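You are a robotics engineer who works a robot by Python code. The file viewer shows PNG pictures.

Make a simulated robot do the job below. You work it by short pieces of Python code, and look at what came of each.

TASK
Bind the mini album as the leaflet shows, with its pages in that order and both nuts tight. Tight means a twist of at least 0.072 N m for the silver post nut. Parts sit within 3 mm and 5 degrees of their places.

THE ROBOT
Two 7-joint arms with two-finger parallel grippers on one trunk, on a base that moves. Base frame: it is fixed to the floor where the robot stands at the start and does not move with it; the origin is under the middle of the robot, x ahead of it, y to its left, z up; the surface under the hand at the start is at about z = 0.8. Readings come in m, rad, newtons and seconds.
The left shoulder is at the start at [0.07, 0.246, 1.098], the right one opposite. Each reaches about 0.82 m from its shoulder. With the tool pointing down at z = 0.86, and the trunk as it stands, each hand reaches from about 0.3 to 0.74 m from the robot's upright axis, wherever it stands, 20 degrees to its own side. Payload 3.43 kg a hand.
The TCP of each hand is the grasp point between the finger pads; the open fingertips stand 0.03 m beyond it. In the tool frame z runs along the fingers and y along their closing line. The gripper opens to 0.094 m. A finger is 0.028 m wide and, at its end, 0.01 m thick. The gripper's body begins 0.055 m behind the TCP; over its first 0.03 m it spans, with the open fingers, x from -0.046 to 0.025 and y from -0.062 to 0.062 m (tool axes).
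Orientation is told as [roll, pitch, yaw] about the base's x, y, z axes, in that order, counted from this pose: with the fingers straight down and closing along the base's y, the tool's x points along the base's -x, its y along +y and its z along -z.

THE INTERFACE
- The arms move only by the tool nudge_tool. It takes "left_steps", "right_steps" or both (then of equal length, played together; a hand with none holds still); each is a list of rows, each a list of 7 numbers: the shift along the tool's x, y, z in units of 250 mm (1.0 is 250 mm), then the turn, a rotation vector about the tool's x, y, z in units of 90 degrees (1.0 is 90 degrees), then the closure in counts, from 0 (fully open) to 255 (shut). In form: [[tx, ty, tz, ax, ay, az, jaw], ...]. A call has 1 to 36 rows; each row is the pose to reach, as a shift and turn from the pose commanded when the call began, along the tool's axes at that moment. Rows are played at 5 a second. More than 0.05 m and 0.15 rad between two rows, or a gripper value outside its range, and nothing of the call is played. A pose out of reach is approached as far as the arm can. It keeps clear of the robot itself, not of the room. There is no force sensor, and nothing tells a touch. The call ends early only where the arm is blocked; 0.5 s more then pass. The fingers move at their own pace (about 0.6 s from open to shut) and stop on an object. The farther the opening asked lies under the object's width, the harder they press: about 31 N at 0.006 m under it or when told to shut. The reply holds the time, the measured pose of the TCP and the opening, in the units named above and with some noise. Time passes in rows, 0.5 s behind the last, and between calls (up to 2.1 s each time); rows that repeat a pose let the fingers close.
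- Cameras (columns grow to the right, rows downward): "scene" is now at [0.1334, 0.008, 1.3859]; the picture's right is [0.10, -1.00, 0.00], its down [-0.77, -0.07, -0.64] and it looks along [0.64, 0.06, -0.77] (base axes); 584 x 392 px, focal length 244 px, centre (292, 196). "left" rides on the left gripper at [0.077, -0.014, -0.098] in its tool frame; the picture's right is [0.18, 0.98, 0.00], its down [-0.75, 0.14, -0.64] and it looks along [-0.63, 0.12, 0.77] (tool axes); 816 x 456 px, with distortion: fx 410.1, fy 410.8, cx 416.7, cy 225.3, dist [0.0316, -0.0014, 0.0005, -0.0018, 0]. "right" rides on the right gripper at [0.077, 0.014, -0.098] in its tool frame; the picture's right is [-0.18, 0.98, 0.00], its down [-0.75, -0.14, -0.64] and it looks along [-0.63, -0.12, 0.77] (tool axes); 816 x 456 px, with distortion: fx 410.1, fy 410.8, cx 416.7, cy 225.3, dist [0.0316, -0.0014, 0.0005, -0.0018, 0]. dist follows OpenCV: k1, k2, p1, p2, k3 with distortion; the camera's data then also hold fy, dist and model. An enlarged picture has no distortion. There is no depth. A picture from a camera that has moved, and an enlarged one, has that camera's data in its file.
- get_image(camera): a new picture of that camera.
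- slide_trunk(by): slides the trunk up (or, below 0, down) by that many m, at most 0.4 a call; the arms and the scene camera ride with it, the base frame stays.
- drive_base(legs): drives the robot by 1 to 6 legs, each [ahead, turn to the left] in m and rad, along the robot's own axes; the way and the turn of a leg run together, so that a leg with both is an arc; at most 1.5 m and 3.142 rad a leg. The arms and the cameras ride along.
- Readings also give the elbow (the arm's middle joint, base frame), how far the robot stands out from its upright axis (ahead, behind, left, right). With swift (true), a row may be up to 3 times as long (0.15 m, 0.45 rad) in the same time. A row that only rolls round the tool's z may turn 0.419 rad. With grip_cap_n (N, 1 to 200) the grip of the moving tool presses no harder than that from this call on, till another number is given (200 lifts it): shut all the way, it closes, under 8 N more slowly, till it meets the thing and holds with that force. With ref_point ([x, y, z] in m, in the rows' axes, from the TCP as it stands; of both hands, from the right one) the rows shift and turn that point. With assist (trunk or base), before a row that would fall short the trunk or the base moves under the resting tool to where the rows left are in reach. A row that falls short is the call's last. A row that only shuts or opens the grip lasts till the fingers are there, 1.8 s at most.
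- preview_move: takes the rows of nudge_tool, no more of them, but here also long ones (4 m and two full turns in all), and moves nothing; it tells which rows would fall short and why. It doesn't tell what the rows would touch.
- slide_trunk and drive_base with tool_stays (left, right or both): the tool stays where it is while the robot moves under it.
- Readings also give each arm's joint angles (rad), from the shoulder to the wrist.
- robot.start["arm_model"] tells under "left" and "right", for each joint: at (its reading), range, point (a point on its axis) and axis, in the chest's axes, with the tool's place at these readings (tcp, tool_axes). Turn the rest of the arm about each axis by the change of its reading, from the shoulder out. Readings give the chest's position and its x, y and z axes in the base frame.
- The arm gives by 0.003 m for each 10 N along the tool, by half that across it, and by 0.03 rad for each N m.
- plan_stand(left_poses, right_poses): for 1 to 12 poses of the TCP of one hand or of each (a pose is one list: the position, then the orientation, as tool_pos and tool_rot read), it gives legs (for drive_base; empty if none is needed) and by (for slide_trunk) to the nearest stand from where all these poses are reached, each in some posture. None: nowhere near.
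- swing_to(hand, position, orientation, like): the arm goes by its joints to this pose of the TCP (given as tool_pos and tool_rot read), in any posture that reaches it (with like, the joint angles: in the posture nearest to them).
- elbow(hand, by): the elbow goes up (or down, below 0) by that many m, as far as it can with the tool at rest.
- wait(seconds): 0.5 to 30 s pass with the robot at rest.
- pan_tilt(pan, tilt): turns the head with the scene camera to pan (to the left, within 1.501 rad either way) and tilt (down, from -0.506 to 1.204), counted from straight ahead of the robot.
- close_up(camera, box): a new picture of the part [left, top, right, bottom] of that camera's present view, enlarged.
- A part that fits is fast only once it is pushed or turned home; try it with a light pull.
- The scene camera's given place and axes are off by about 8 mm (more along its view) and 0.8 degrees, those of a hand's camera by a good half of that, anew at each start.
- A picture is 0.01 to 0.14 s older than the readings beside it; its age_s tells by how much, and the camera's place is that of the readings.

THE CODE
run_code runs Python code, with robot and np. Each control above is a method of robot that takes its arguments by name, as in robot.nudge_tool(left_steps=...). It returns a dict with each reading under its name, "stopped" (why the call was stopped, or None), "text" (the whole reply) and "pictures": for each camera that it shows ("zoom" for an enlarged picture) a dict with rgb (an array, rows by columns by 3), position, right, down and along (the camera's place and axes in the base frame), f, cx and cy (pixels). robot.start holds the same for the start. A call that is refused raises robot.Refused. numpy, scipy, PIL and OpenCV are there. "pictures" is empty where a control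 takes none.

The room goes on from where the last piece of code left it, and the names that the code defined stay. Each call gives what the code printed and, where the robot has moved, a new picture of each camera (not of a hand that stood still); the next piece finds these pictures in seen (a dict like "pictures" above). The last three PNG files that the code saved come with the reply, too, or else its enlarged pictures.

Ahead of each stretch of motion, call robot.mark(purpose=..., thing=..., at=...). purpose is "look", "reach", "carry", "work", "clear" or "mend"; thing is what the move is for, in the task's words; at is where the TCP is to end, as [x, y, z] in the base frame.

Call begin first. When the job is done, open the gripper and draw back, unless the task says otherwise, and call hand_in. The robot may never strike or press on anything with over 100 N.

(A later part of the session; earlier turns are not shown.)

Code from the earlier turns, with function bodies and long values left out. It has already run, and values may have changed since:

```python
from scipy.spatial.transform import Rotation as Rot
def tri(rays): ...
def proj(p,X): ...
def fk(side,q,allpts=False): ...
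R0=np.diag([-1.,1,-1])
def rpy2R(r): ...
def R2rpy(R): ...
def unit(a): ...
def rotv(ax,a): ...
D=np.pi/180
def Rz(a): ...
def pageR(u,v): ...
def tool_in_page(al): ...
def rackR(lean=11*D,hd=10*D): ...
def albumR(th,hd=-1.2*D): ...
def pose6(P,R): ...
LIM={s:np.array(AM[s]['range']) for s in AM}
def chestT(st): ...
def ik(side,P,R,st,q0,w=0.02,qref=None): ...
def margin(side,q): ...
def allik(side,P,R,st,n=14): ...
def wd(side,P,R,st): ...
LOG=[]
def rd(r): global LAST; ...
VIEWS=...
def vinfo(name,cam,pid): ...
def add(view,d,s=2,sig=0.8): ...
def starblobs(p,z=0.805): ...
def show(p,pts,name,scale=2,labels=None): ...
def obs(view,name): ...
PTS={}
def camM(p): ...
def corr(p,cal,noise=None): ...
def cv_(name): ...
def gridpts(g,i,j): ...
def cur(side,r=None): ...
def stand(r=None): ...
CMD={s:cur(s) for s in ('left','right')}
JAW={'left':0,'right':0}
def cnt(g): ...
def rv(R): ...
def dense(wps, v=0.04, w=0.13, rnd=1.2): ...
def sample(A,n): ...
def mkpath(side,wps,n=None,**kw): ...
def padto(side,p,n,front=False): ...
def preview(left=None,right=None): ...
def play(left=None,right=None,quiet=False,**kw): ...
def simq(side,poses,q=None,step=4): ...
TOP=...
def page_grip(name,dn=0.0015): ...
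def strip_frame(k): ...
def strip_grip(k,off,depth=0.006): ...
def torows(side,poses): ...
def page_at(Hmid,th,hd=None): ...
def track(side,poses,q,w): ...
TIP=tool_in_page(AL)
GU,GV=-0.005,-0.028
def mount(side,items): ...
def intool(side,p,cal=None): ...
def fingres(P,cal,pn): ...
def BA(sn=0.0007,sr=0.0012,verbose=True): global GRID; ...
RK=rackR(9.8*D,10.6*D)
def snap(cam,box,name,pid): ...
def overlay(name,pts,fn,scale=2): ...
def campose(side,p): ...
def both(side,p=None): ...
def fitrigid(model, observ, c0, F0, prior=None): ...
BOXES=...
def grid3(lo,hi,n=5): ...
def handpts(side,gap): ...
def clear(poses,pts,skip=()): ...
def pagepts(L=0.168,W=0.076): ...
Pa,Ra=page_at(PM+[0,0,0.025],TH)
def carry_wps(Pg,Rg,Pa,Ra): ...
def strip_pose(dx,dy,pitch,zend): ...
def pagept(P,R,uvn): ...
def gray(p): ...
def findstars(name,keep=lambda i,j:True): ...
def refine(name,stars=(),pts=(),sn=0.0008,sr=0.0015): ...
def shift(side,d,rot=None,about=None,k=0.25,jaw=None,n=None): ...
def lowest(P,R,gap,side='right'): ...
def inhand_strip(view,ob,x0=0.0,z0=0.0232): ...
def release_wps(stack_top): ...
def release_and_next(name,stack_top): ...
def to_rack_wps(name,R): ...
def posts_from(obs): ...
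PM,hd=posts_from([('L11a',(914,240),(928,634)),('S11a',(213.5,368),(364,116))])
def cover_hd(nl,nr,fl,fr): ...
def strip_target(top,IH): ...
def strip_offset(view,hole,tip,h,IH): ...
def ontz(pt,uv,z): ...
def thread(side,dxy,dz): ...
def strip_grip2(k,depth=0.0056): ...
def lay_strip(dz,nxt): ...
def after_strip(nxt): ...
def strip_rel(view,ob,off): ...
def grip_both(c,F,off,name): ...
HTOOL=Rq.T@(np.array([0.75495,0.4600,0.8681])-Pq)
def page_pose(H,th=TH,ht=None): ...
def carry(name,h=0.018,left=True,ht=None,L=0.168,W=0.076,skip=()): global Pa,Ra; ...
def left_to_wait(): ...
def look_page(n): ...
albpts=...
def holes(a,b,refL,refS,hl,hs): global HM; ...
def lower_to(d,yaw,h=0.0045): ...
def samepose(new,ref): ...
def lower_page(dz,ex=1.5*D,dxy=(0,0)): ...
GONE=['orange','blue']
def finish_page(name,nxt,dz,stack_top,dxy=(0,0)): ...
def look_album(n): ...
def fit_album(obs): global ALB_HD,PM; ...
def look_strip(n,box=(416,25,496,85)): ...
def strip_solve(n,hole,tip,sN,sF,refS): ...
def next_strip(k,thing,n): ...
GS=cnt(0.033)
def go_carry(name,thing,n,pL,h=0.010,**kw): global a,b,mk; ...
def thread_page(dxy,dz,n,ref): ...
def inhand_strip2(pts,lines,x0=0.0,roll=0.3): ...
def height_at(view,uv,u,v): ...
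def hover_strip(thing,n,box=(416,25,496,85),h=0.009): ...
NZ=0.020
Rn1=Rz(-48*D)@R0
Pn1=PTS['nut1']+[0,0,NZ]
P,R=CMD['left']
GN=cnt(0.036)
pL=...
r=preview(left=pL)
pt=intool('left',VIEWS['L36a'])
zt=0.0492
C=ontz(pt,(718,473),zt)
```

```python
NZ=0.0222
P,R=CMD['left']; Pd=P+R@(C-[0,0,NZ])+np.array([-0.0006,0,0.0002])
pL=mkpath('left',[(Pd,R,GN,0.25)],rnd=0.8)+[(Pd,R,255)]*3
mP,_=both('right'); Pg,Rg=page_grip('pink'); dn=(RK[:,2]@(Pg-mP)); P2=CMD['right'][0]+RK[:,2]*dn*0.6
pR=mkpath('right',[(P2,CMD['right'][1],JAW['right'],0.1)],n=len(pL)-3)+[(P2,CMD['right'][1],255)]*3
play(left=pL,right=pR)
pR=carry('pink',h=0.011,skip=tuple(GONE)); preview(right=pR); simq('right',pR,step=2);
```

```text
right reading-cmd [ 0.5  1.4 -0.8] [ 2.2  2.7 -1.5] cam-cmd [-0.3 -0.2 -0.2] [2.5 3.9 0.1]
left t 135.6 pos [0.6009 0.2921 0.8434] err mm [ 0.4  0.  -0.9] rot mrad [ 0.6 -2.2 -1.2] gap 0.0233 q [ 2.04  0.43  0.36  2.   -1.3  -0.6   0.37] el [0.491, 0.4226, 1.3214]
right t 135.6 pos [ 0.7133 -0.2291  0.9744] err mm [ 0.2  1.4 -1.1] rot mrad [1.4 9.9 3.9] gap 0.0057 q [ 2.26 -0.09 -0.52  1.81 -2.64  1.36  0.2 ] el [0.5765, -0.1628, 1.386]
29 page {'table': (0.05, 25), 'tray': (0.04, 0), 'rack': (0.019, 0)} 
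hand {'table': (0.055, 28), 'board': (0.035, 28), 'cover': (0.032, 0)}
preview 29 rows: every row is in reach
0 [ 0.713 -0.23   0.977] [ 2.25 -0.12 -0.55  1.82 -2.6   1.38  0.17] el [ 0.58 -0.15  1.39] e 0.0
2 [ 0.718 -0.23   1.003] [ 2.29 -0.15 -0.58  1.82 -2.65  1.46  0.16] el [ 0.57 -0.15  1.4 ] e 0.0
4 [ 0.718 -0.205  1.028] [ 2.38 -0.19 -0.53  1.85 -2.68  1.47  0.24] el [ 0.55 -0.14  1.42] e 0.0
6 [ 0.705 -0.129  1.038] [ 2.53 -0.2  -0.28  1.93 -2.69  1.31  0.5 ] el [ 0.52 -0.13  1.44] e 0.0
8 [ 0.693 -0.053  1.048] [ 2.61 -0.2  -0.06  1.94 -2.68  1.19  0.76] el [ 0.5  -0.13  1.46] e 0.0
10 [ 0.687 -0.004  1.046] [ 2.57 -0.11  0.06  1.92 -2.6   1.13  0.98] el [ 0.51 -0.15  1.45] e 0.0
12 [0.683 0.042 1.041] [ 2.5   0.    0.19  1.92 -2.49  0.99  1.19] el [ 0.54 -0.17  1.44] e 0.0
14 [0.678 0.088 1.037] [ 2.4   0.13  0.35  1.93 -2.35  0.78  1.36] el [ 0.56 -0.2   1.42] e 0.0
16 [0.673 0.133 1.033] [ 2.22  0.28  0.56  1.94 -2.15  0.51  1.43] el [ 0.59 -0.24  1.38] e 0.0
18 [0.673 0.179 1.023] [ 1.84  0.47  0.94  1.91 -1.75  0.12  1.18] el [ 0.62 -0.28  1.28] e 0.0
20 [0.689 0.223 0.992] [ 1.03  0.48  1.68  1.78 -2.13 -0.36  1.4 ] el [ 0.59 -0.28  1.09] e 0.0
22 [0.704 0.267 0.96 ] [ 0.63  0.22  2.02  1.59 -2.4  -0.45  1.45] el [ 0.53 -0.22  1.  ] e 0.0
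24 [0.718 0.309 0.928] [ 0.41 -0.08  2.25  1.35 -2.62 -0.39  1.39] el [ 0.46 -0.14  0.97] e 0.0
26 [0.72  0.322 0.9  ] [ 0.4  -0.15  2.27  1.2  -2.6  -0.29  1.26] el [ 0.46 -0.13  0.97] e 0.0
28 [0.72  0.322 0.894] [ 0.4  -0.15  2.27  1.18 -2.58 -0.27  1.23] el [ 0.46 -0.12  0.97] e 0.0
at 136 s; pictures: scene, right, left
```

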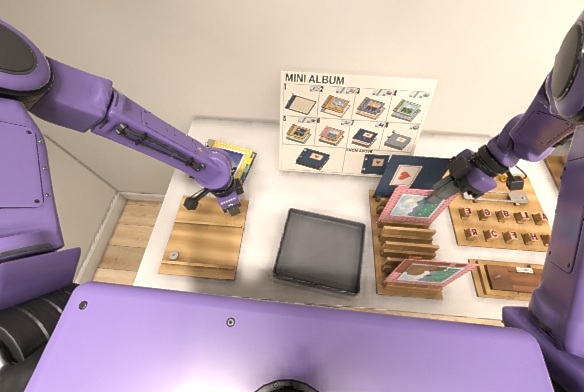

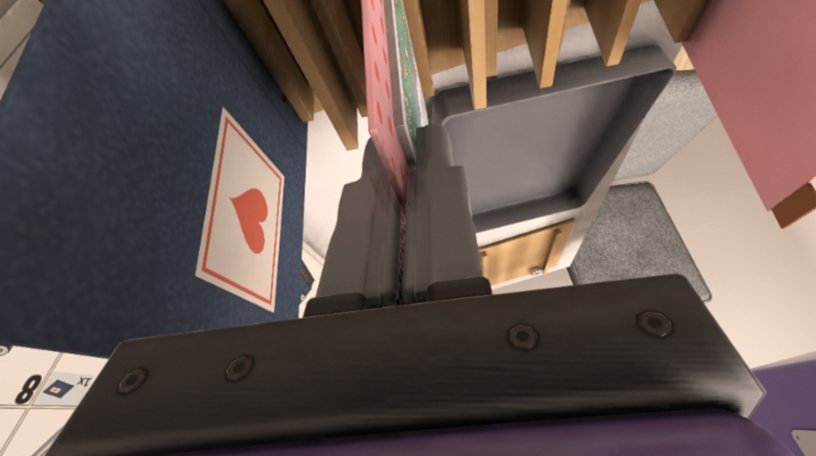

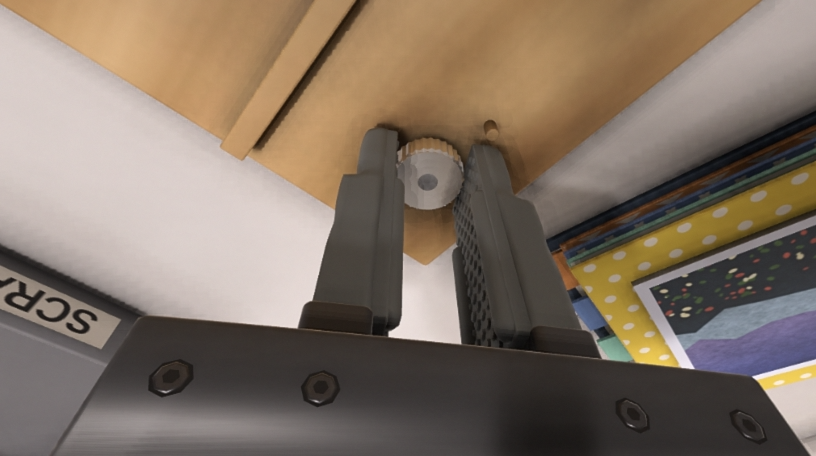

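```python
def trackfine(side,start,poses,q,W=None,lam=1e-4,kn=0.0,qn=None,sub=6,rw=0.3):
    c,Rc=chestT(stand()); lo,hi=LIM[side].T; q=np.array(q,float); out=[]; prev=start; Wi=np.eye(7) if W is None else np.diag(1/np.array(W))
    for P1,R1,_ in poses:
        d=rv(prev[1].T@R1)
        for s in range(1,sub+1):
            P=prev[0]+(P1-prev[0])*s/sub; R=prev[1]@Rot.from_rotvec(d*s/sub).as_matrix()
            for it in range(2):
                p,T,pts,axs=fk(side,q,True); e=np.r_[Rc.T@(P-c)-p,rw*rv(Rc.T@R@T.T)]
                J=np.vstack([np.cross(axs,p-pts).T,rw*axs.T]); Ji=Wi@J.T@np.linalg.inv(J@Wi@J.T+lam*np.eye(6)); dq=Ji@e
                if kn: dq+=(np.eye(7)-Ji@J)@(kn*(qn-q))/sub/2
                q=np.clip(q+dq,lo,hi)
        out.append((q.copy(),Rc@fk(side,q,True)[2][3]+c)); prev=(P1,R1)
    return out
RL=[(e['time_s'],e['right_joint angles'],e['right_tool_pos'],e['right_tool_rot']) for e in LOG]
def at(t): return min(RL,key=lambda e:abs(e[0]-t))
svc=dict(CMD),dict(JAW)
for t0,t1,nm in ((29.5,37.9,'blue'),(61.7,70.2,'green'),(89.2,97.7,'yellow'),(116.1,124.6,'pink')):
    e=at(t0); CMD['right']=(np.array(e[2]),rpy2R(e[3])); JAW['right']=255
    p=release_and_next(nm,0.80); o=trackfine('right',CMD['right'],p,e[1]); print(nm,np.round(o[-1][0],2),at(t1)[1])
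for t0,t1,nm in ((50.5,56.7,'blue'),(80.5,86.7,'green'),(107.5,113.8,'yellow')):
    e=at(t0); CMD['right']=(np.array(e[2]),rpy2R(e[3])); JAW['right']=255
    p=carry(nm,h=0.011,skip=tuple(BOXES)); o=trackfine('right',CMD['right'],p,e[1]); print(nm,np.round(o[-1][0],2),at(t1)[1])
CMD.update(svc[0]); JAW.update(svc[1])
pR=carry('pink',h=0.011,skip=tuple(GONE))
for i,(q,el) in enumerate(trackfine('right',CMD['right'],pR,LAST['right_joint angles'])):
    if i%2==0: print(i,np.round(q,2),np.round(el,2))
```

```text
opening 0.056 low finger 0.8132682264435633
blue [ 1.9   1.84  1.01  2.27 -0.81 -1.69 -0.64] [1.988, 1.862, 0.932, 2.276, -0.817, -1.724, -0.614]
opening 0.056 low finger 0.8142862253427974
green [ 1.51  1.23  1.42  1.63 -0.64 -1.64 -0.74] [1.576, 1.227, 1.349, 1.642, -0.62, -1.618, -0.756]
opening 0.056 low finger 0.8239321662207878
yellow [ 1.55  1.65  1.35  2.13 -0.76 -1.58 -0.7 ] [1.611, 1.653, 1.286, 2.136, -0.757, -1.588, -0.688]
opening 0.056 low finger 0.8297800901233462
pink [ 2.32  0.03 -0.44  1.82 -2.74  1.24  0.33] [2.262, -0.087, -0.524, 1.815, -2.632, 1.351, 0.202]
29 page {} 
hand {}
blue [ 1.21 -0.05  1.12  1.18 -0.87  0.58  0.42] [1.241, -0.045, 1.094, 1.218, -0.836, 0.6, 0.414]
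29 page {} 
hand {}
green [ 1.25 -0.07  1.05  1.18 -0.87  0.61  0.48] [1.306, -0.094, 0.984, 1.199, -0.843, 0.651, 0.52]
29 page {} 
hand {}
yellow [ 1.34 -0.14  0.91  1.18 -0.85  0.68  0.6 ] [1.363, -0.15, 0.873, 1.185, -0.838, 0.707, 0.625]
29 page {'table': (0.05, 25), 'tray': (0.04, 0), 'rack': (0.019, 0)} 
hand {'table': (0.055, 28), 'board': (0.035, 28), 'cover': (0.032, 0)}
0 [ 2.27 -0.09 -0.53  1.82 -2.63  1.35  0.2 ] [ 0.58 -0.16  1.39]
2 [ 2.32 -0.11 -0.54  1.82 -2.68  1.41  0.21] [ 0.57 -0.16  1.4 ]
4 [ 2.39 -0.18 -0.52  1.85 -2.69  1.46  0.25] [ 0.55 -0.14  1.42]
6 [ 2.47 -0.35 -0.39  1.93 -2.58  1.45  0.36] [ 0.52 -0.09  1.43]
8 [ 2.58 -0.4  -0.2   1.94 -2.52  1.39  0.56] [ 0.49 -0.08  1.44]
10 [ 2.56 -0.4  -0.11  1.92 -2.4   1.39  0.73] [ 0.49 -0.07  1.43]
12 [ 2.53 -0.4  -0.04  1.92 -2.21  1.39  0.87] [ 0.5  -0.07  1.43]
14 [ 2.5  -0.4   0.04  1.93 -1.99  1.34  1.  ] [ 0.5  -0.07  1.42]
16 [ 2.47 -0.4   0.15  1.94 -1.73  1.26  1.1 ] [ 0.51 -0.07  1.41]
18 [ 2.4  -0.4   0.25  1.91 -1.44  1.17  1.14] [ 0.52 -0.06  1.4 ]
20 [ 2.21 -0.4   0.32  1.78 -1.16  1.09  1.13] [ 0.55 -0.05  1.36]
22 [ 1.99 -0.4   0.39  1.59 -0.89  1.01  1.08] [ 0.57 -0.05  1.31]
24 [ 1.75 -0.4   0.47  1.35 -0.68  0.94  1.  ] [ 0.58 -0.04  1.25]
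26 [ 1.6  -0.4   0.49  1.2  -0.7   0.89  0.96] [ 0.58 -0.04  1.21]
28 [ 1.58 -0.4   0.49  1.18 -0.71  0.88  0.96] [ 0.58 -0.04  1.2 ]
at 136 s; pictures: none, as the robot has not moved
```

```python
pL=padto('left',left_to_wait(),len(pR))
robot.mark(purpose='carry',thing='pink page and first silver post nut',at=[float(x) for x in Pa])
play(left=pL[:19],right=pR[:19])
assert LAST['right_elbow'][2]>1.25
r=preview(right=pR[19:]); assert 'every row' in r['text']
play(right=pR[19:]); GONE.append('pink')
a,b=look_page(37); mk=albpts(); print(overlay(a,mk,'a.png'));print(overlay(b,mk,'b.png')); both('right')
snap('left',[255,55,295,90],'L37b','L37'); print(overlay('L37b',{'pN':mk['pN']},'c.png',scale=1))
```

```text
left t 140.0 pos [0.6876 0.5463 0.9881] err mm [-2.4  1.3 -1.9] rot mrad [-2.2 -5.9 -5.1] gap 0.0233 q [ 2.31  0.8   0.24  1.45 -0.56 -1.17  0.22] el [0.4006, 0.5021, 1.3431]
right t 140.0 pos [0.6717 0.1798 1.0215] err mm [-1.6  1.1 -1.6] rot mrad [-5.7  1.7  0.2] gap 0.0057 q [ 2.32 -0.16  0.38  1.92 -1.47  0.91  1.11] el [0.5588, -0.1186, 1.3967]
preview 10 rows: every row is in reach
right t 142.3 pos [0.7195 0.3225 0.8936] err mm [-0.2  0.2 -0.6] rot mrad [ 0.7 -4.1 -2.6] gap 0.0057 q [ 1.48 -0.24  0.73  1.2  -0.78  0.79  0.74] el [0.5991, -0.0818, 1.1713]
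{'pN': [839.2, 284.5], 'pF': [857.0, 728.5], 'nl': [982.8, -29.4], 'fl': [969.3, 768.2], 'nr': [-282.0, -272.6], 'fr': [95.3, 652.0]}
{'pN': [289.2, 439.3], 'pF': [430.2, 203.3], 'nl': [230.2, 622.0], 'fl': [486.2, 186.8], 'nr': [842.1, 790.0], 'fr': [1053.6, 329.1]}
right reading-cmd [-0.2  0.2 -0.6] [ 0.7 -4.1 -2.6] cam-cmd [0.2 0.8 0.2] [ 2.3 -2.6 -4.6]
{'pN': [431.1, 266.2]}
at 142 s; pictures: scene, right, left, a.png, b.png, c.png
```

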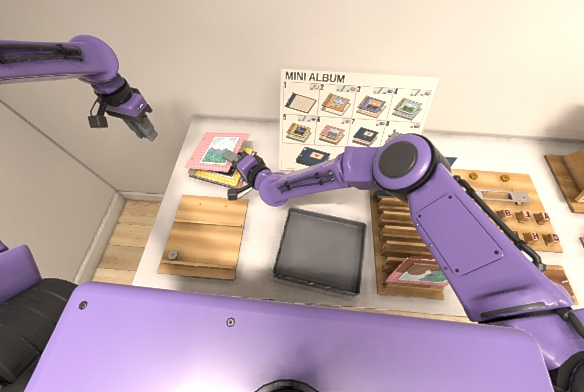

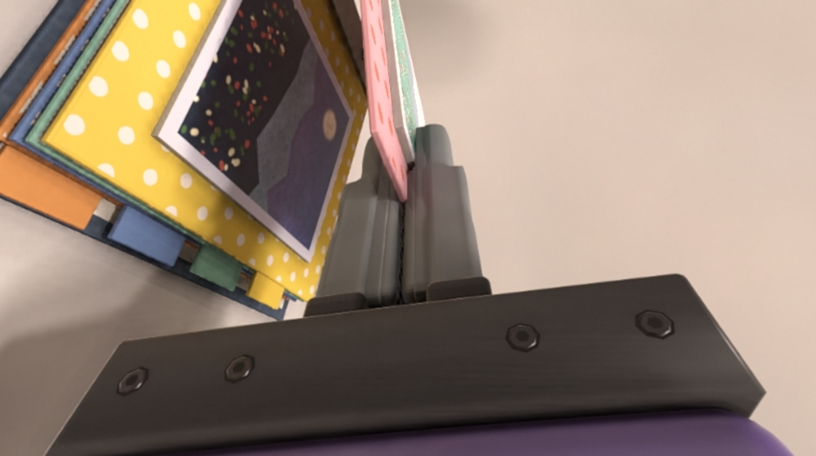

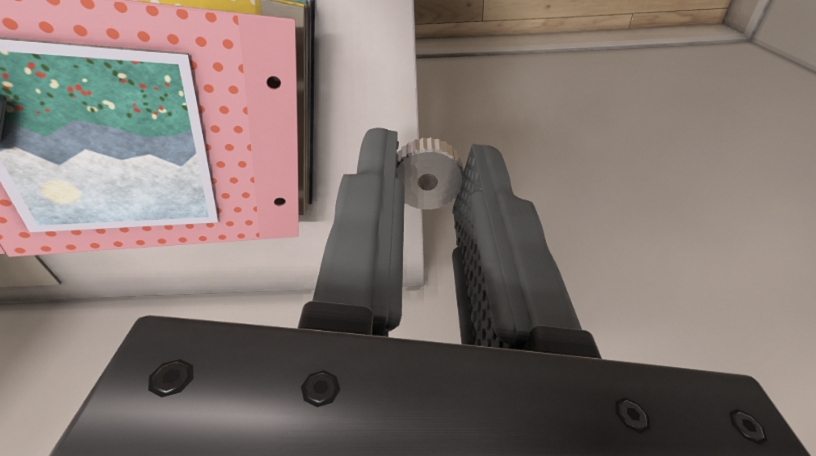

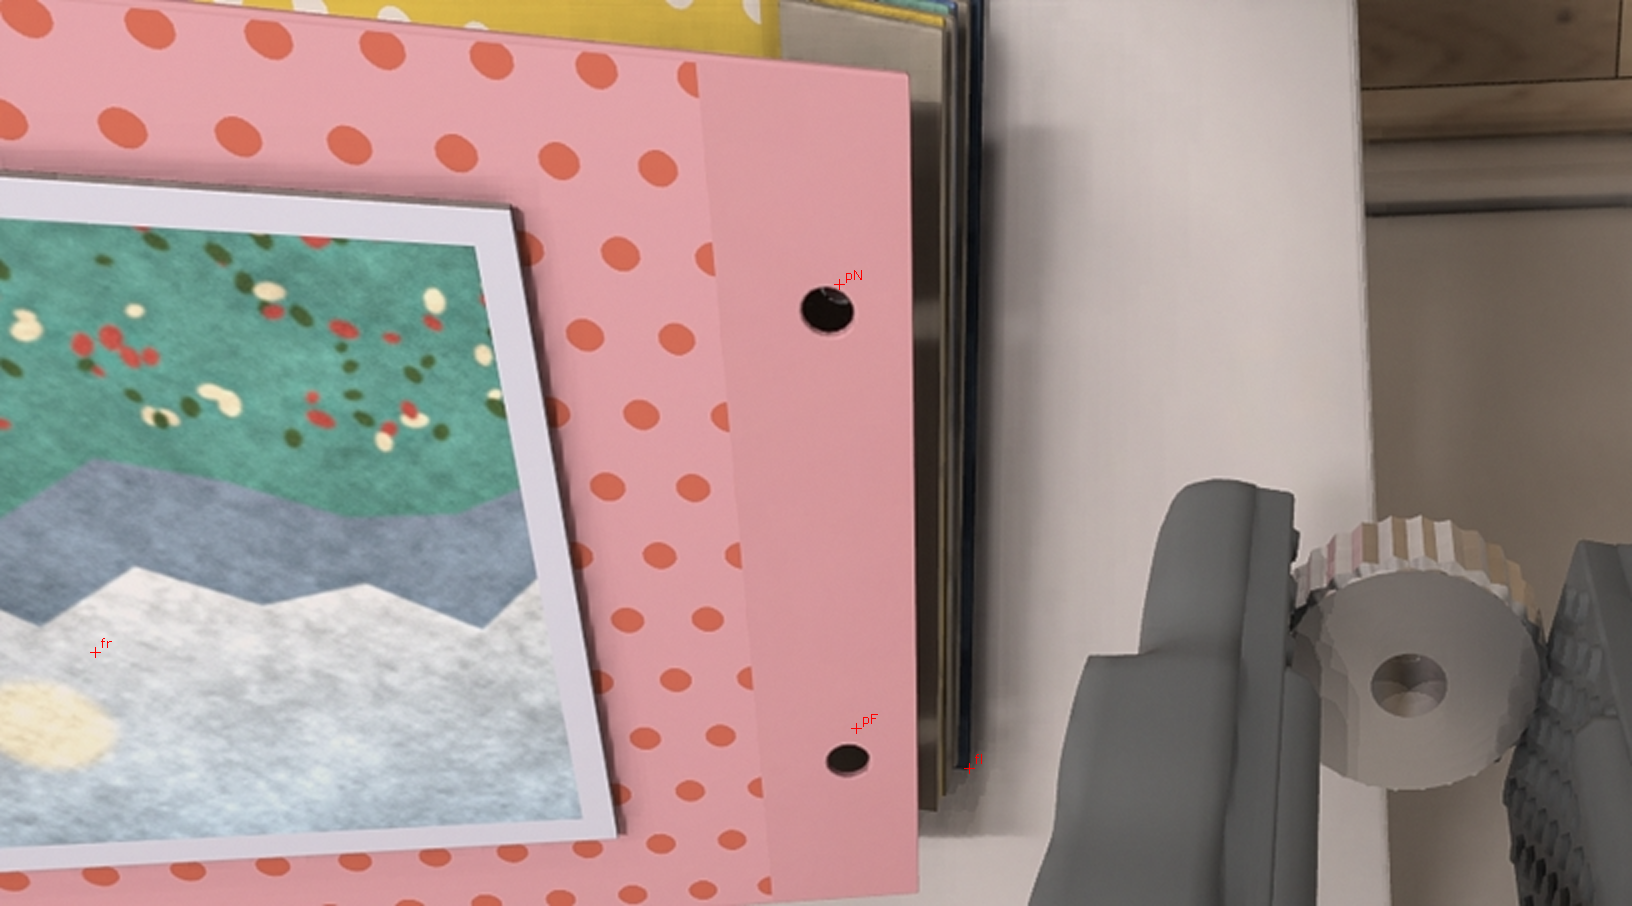

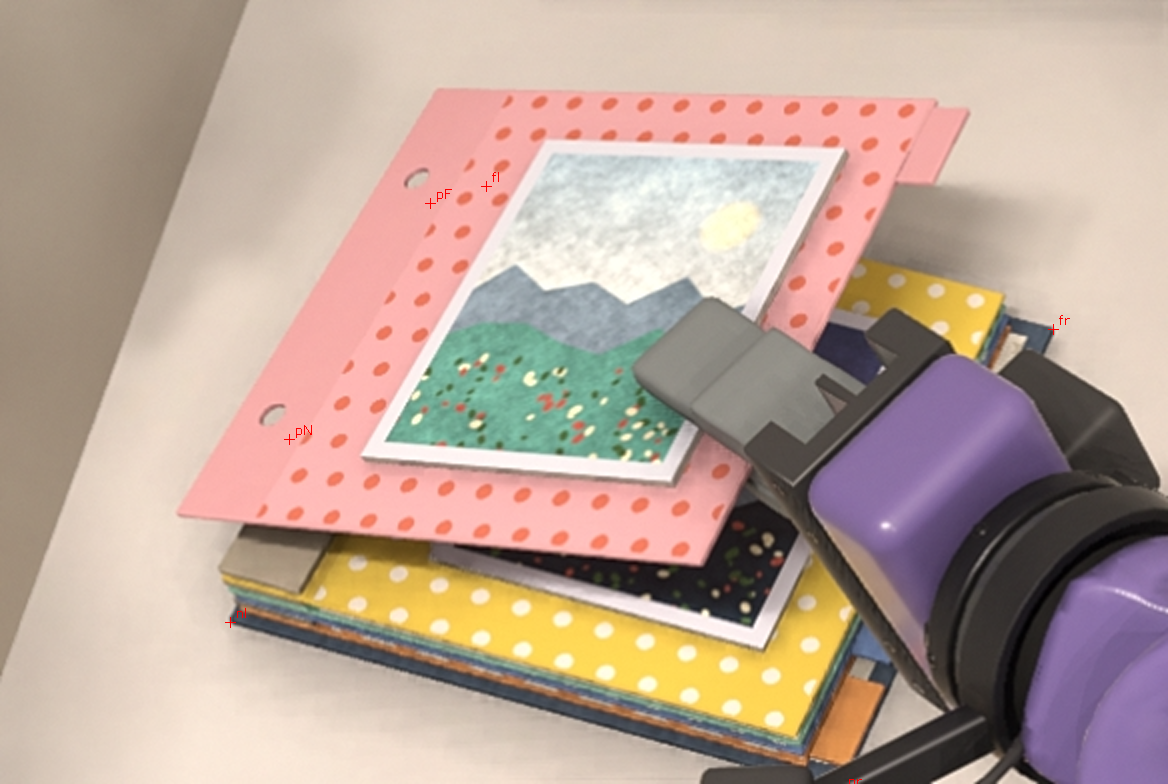

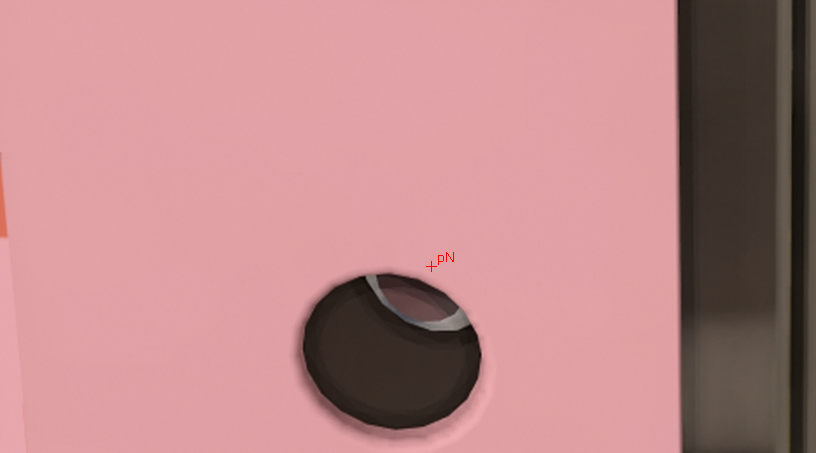

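```python
d,yaw=holes('L37a','S37a',{'fl':(969,769),'pN':(837,287)},{'nl':(230,621),'fr':(1054,328)},[(827.5,311.5),(848,761)],[(273,414),(417,178)])
print(d,yaw)
```

```text
L37a 2 noise [-0.4  0.3 -0.   0.1 -0.2 -0.6] rms px 0.22
S37a 2 noise [ 0.   0.  -0.2 -0.1  0.2  0.1] rms px 0.08
pN [0.08 0.97 9.96] miss 0.46
pF [0.1  0.85 9.51] miss 0.23
yaw off mrad -1.4
[0.0001 0.0009 0.0097] -0.001426076397484377
at 142 s; pictures: none, as the robot has not moved
```

```python
robot.mark(purpose='carry',thing='pink page',at=[0.7195,0.3218,0.881])
thread_page([-0.0001,-0.0007],0.0127,38,'L37a')
```

```text
right t 143.6 pos [0.7202 0.323  0.8809] err mm [ 0.6  1.4 -0.6] rot mrad [ 2.5 -5.  -2.4] gap 0.0057 q [ 1.42 -0.21  0.77  1.17 -0.82  0.76  0.71] el [0.5999, -0.0825, 1.1523]
right reading-cmd [ 0.6  1.4 -0.6] [ 2.5 -5.  -2.4] cam-cmd [-0.7  0.5 -0.5] [ 3.3 -3.5 -3.1]
at 144 s; pictures: scene, right, a.png, b.png
```

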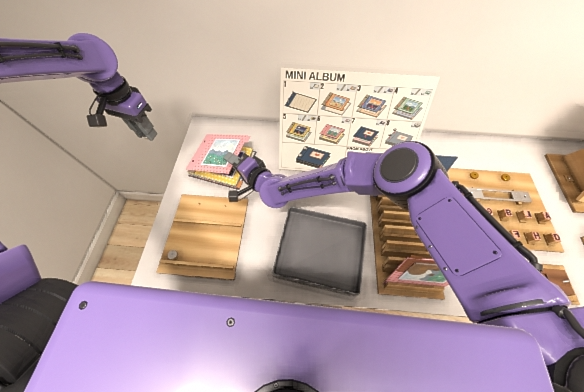

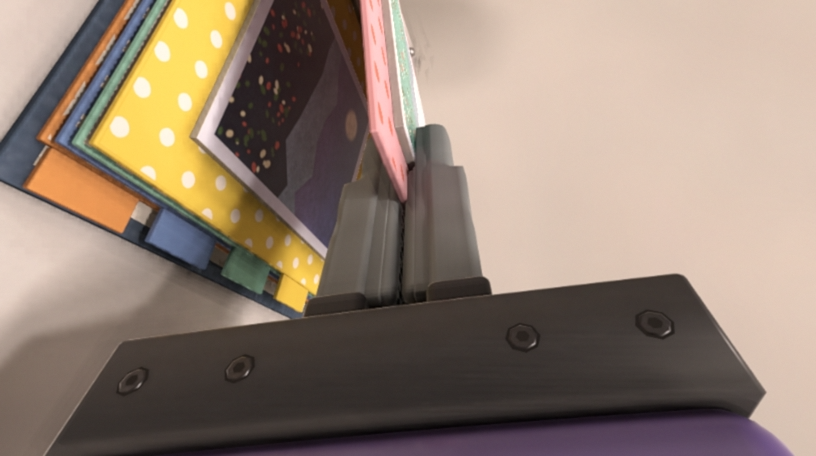

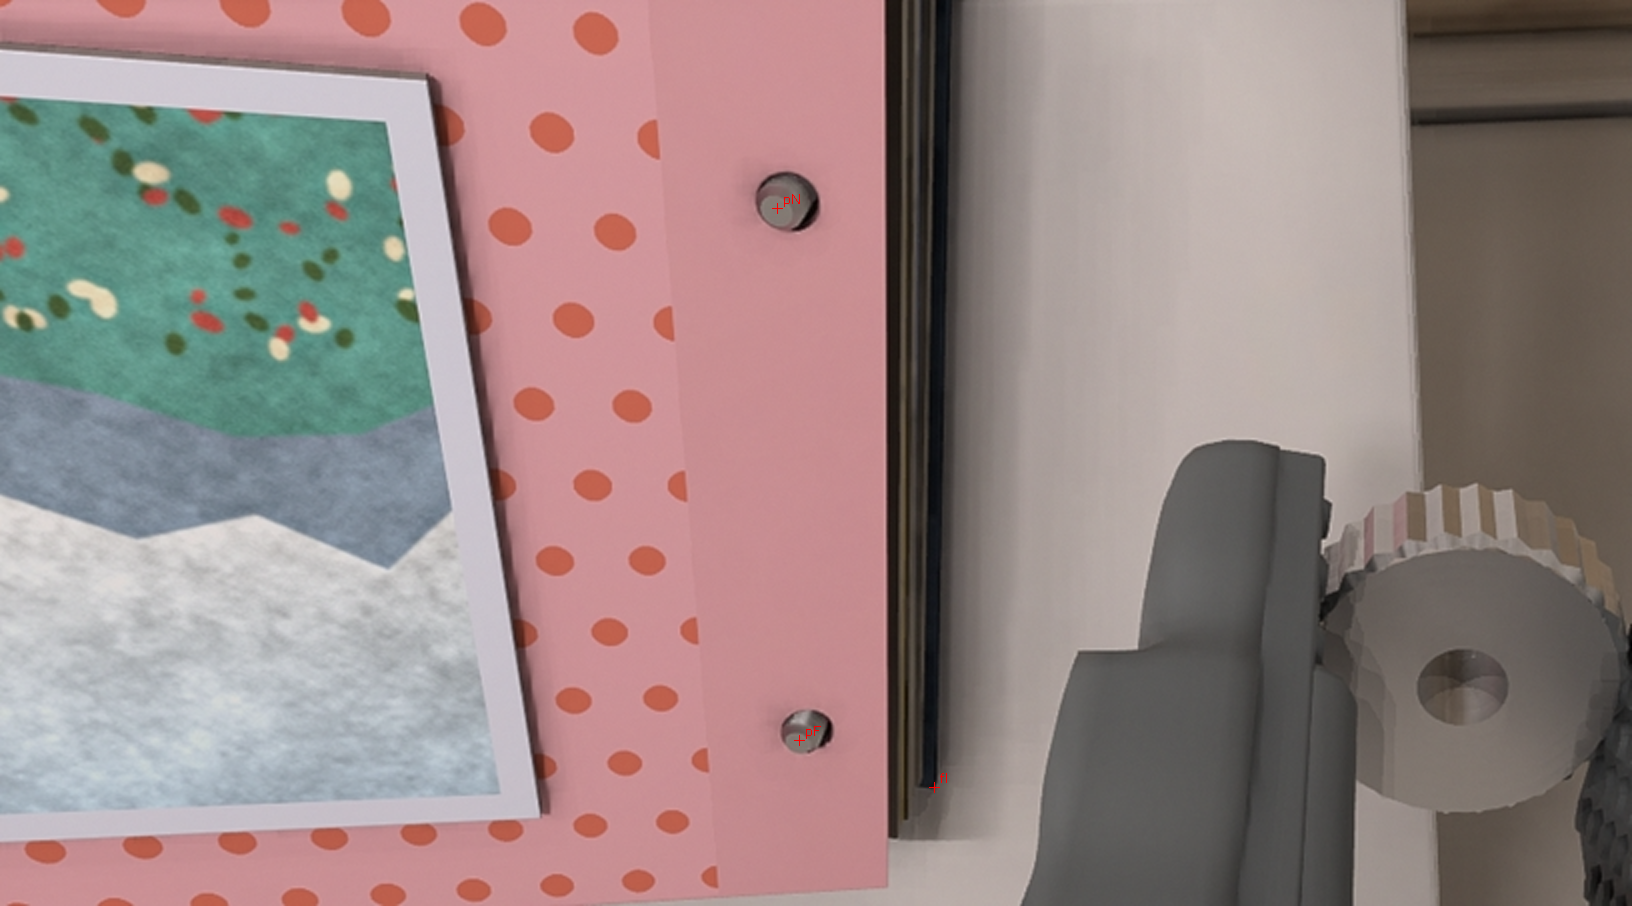

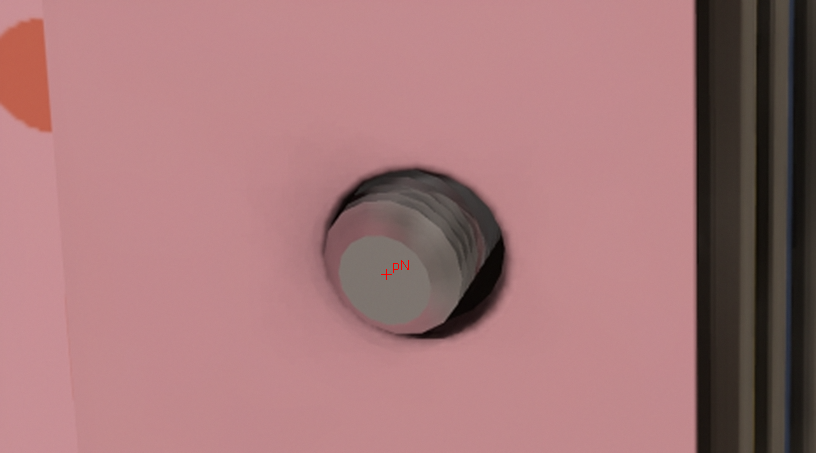

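```python
def page_grip(name,dn=None):
    if dn is None: dn=0.0 if name=='cover' else 0.0015
    return np.array(TOP[name])+RK@np.array([GU,GV,dn]),RK@TIP
finish_page('pink','cover',0.006,0.8255)
look_album(39)
```

```text
opening 0.056 low finger 0.832422562114178
3 34 {'table': (0.041, 2), 'tray': (0.044, 10), 'board': (0.025, 2)}
right t 144.6 pos [0.7198 0.3228 0.8787] err mm [ 0.2  0.2 -0.5] rot mrad [-3.8 -2.2 -1.9] gap 0.0057 q [ 1.43 -0.22  0.77  1.18 -0.77  0.74  0.69] el [0.5993, -0.082, 1.1547]
preview 34 rows: every row is in reach
right t 153.0 pos [ 0.8025 -0.2132  0.9887] err mm [ 0.7  0.3 -0.7] rot mrad [-1.9  3.2 -6.1] gap 0.0235 q [ 2.1  -0.11 -0.59  1.43 -2.68  1.6   0.29] el [0.5987, -0.1548, 1.3439]
{'pN': [579.2, 200.8], 'pF': [591.5, 513.7], 'nl': [680.3, -20.4], 'fl': [670.6, 541.6], 'nr': [-211.0, -191.7], 'fr': [54.6, 459.8]}
{'pN': [201.4, 345.5], 'pF': [353.1, 91.6], 'nl': [138.0, 542.0], 'fl': [413.3, 73.9], 'nr': [796.2, 722.7], 'fr': [1023.8, 226.9]}
at 153 s; pictures: scene, right, a.png, b.png
```

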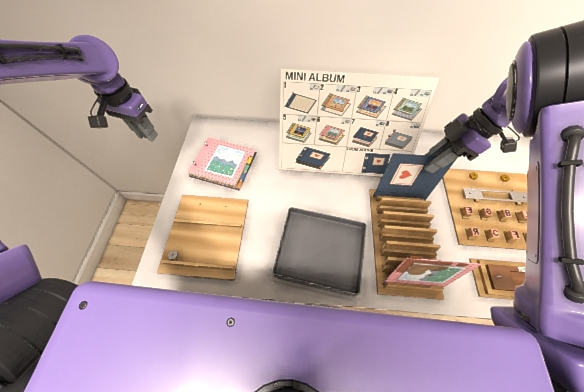

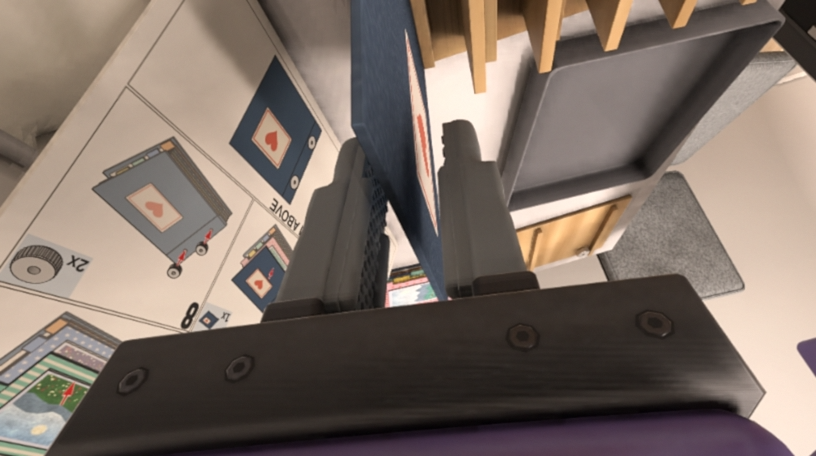

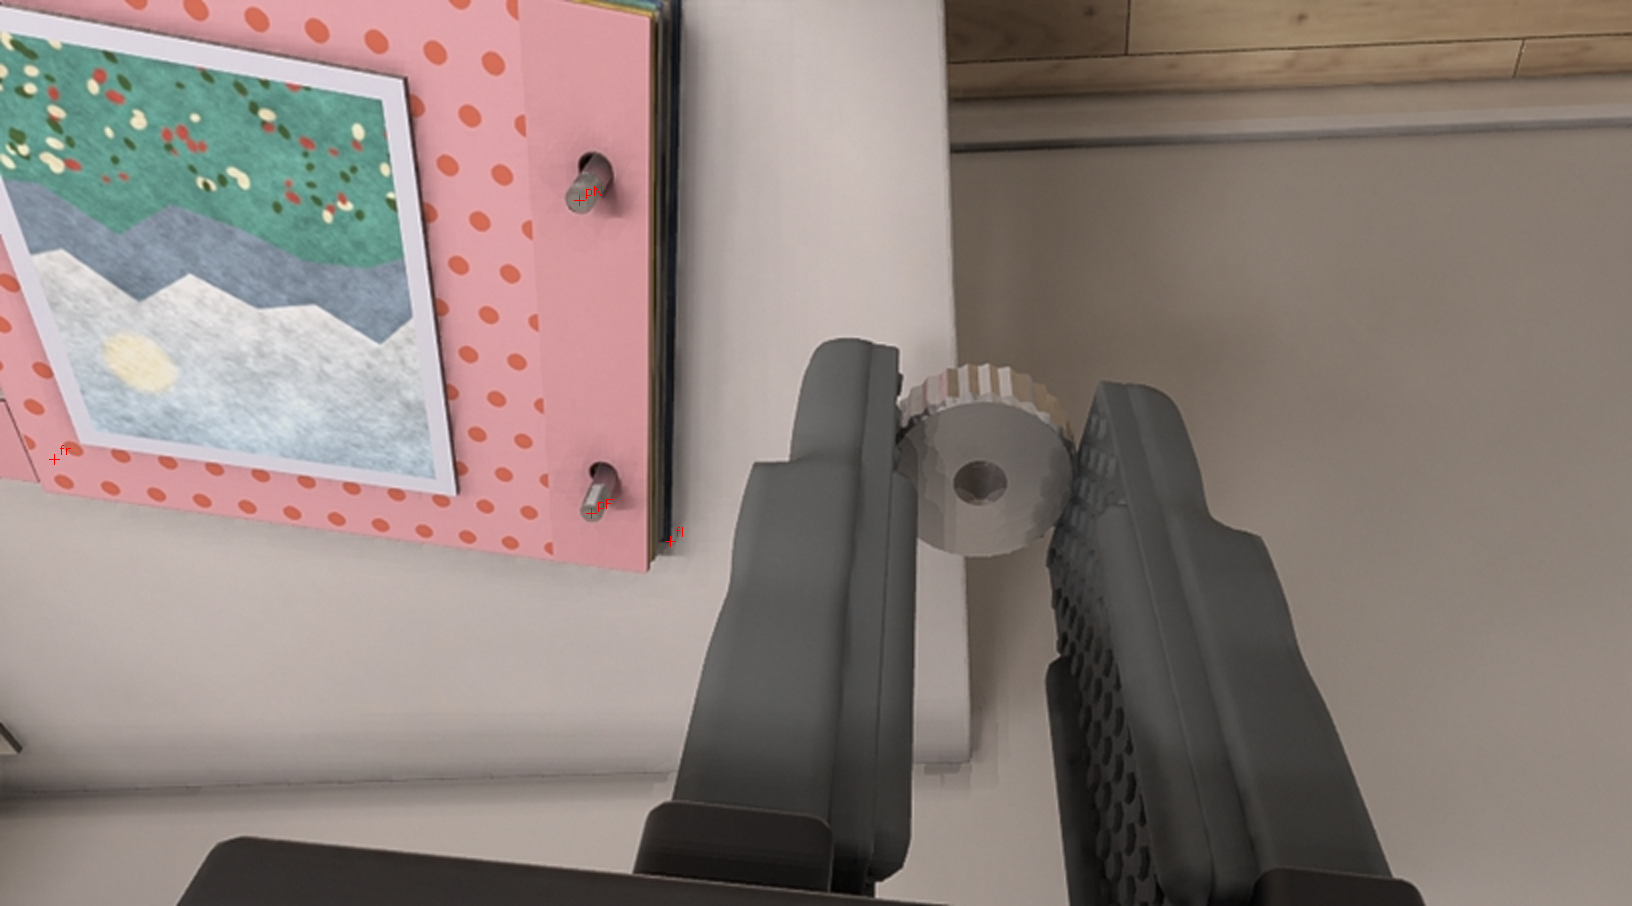

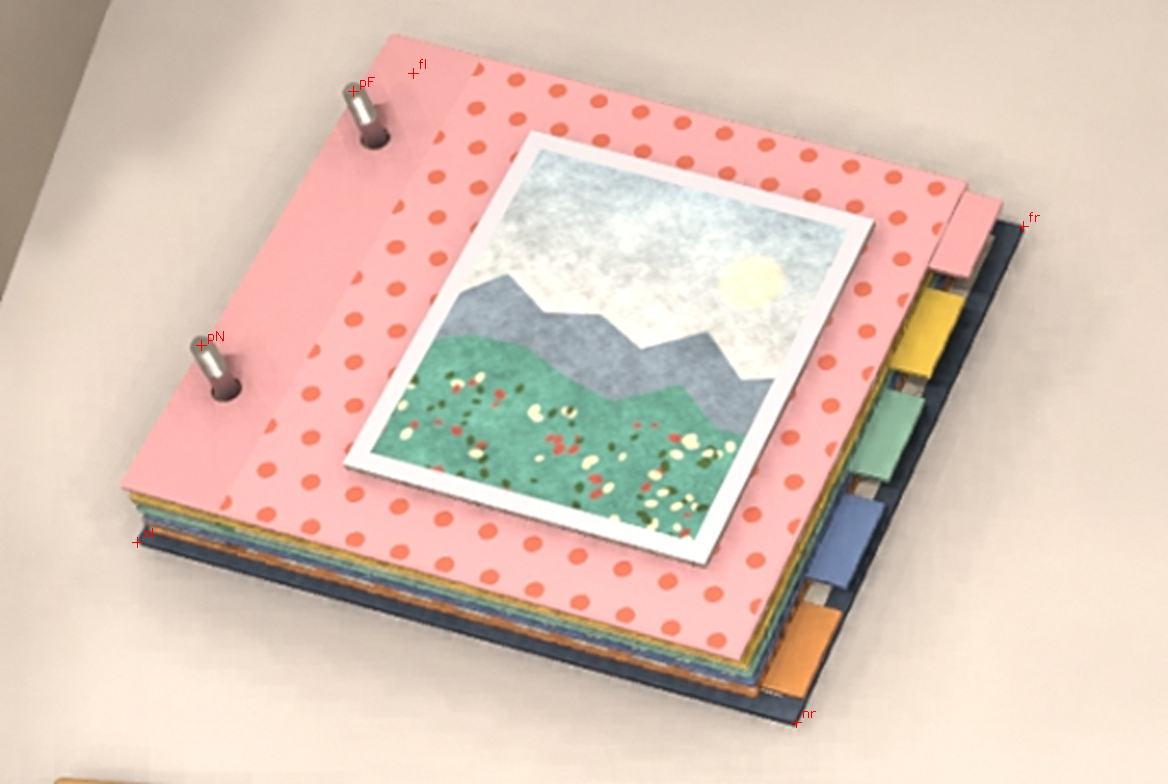

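```python
snap('right',[230,0,600,330],'R40a','R40'); snap('scene',[365,140,475,210],'S40a','S40')
cp={f'c{i}':np.array(TOP['cover'])+RK@np.array(x) for i,x in enumerate([(0,-.08,0),(0,.08,0),(0,0,0),(0,-0.028,0),(-.18,.08,0),(-.18,-.08,0),(-.166,.042,0),(-.166,-.042,0)])}
P,R=cur('right'); cp['tcp']=P
print(overlay('R40a',cp,'a.png')); print(overlay('S40a',cp,'b.png'))
```

```text
{'c0': [655.9, 354.7], 'c1': [902.0, 864.3], 'c2': [837.3, 730.3], 'c3': [797.3, 647.5], 'c4': [826.4, 189.6], 'c5': [634.2, -678.8], 'c6': [803.8, 109.6], 'c7': [708.9, -310.2], 'tcp': [786.3, 604.6]}
{'c0': [985.9, 208.9], 'c1': [301.6, 161.6], 'c2': [642.4, 185.2], 'c3': [762.3, 193.4], 'c4': [85.5, 620.4], 'c5': [638.7, 661.7], 'c6': [232.1, 600.9], 'c7': [526.9, 622.8], 'tcp': [748.9, 208.0]}
at 153 s; pictures: a.png, b.png
```

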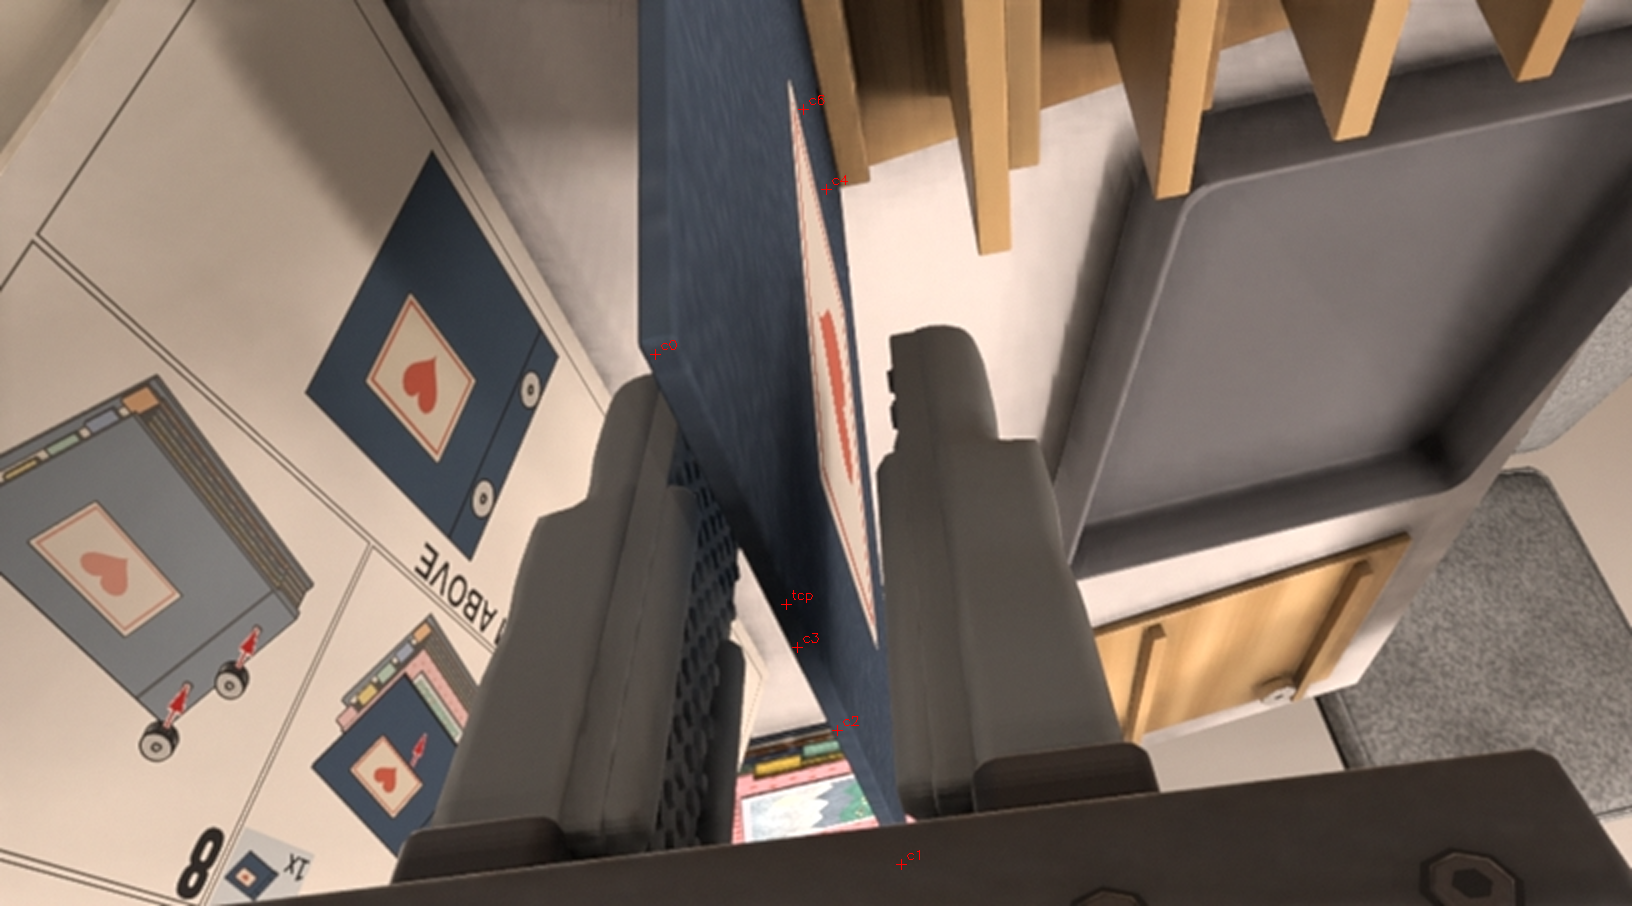

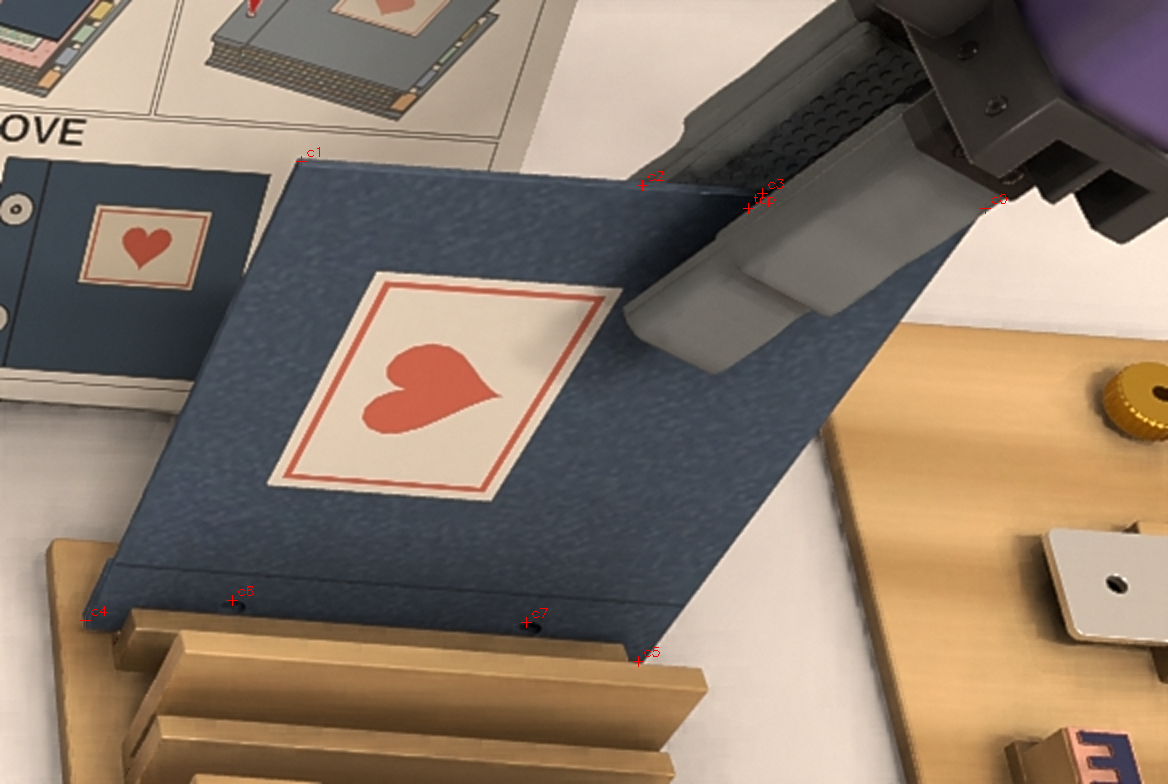

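```python
HT_PAGE=HTOOL.copy()
HTOOL=HT_PAGE+TIP.T@np.array([-0.012,0,0.0015]); print(HTOOL, TIP@HTOOL)
for th in (5,6,8,10,15):
    for h in (0.015,-0.008):
        P,R=page_pose(PM+[0,0,h],th=th*D)
        print(th,h,np.round(P,4),clear([(P,R,255)],handpts('right',0.006),tuple(GONE)+('cover',)),clear([(P,R,255)],handpts('right',0.03),tuple(GONE)+('cover',)))
```

```text
[0.0414 0.0002 0.1568] [-0.1596  0.0287  0.0002]
5 0.015 [0.7193 0.3055 0.8725] {'leaflet': (0.057, 0), 'table': (0.025, 0), 'tray': (0.019, 0), 'board': (0.023, 0)} {'leaflet': (0.057, 0), 'table': (0.025, 0), 'tray': (0.019, 0), 'board': (0.023, 0)}
5 -0.008 [0.7193 0.3055 0.8495] {'leaflet': (0.052, 0), 'table': (0.002, 0), 'tray': (0.0, 0), 'board': (0.014, 0)} {'leaflet': (0.052, 0), 'table': (0.002, 0), 'tray': (0.0, 0), 'board': (0.014, 0)}
6 0.015 [0.7193 0.3057 0.8752] {'leaflet': (0.059, 0), 'table': (0.029, 0), 'tray': (0.025, 0), 'board': (0.023, 0)} {'leaflet': (0.059, 0), 'table': (0.029, 0), 'tray': (0.025, 0), 'board': (0.023, 0)}
6 -0.008 [0.7193 0.3057 0.8522] {'leaflet': (0.052, 0), 'table': (0.006, 0), 'tray': (0.004, 0), 'board': (0.017, 0)} {'leaflet': (0.052, 0), 'table': (0.006, 0), 'tray': (0.004, 0), 'board': (0.017, 0)}
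8 0.015 [0.7193 0.3064 0.8808] {'table': (0.036, 0), 'tray': (0.036, 0), 'board': (0.025, 0)} {'table': (0.036, 0), 'tray': (0.036, 0), 'board': (0.025, 0)}
8 -0.008 [0.7193 0.3064 0.8578] {'leaflet': (0.053, 0), 'table': (0.013, 0), 'tray': (0.014, 0), 'board': (0.023, 0)} {'leaflet': (0.053, 0), 'table': (0.013, 0), 'tray': (0.014, 0), 'board': (0.023, 0)}
10 0.015 [0.7193 0.3073 0.8863] {'table': (0.043, 0), 'tray': (0.047, 0), 'board': (0.028, 0)} {'table': (0.043, 0), 'tray': (0.047, 0), 'board': (0.028, 0)}
10 -0.008 [0.7193 0.3073 0.8633] {'leaflet': (0.056, 0), 'table': (0.02, 0), 'tray': (0.025, 0), 'board': (0.024, 0)} {'leaflet': (0.056, 0), 'table': (0.02, 0), 'tray': (0.025, 0), 'board': (0.024, 0)}
15 0.015 [0.7194 0.3103 0.8999] {'board': (0.041, 0)} {'board': (0.041, 0)}
15 -0.008 [0.7194 0.3103 0.8769] {'table': (0.038, 0), 'tray': (0.053, 0), 'board': (0.027, 0)} {'table': (0.038, 0), 'tray': (0.053, 0), 'board': (0.027, 0)}
at 153 s; pictures: none, as the robot has not moved
```

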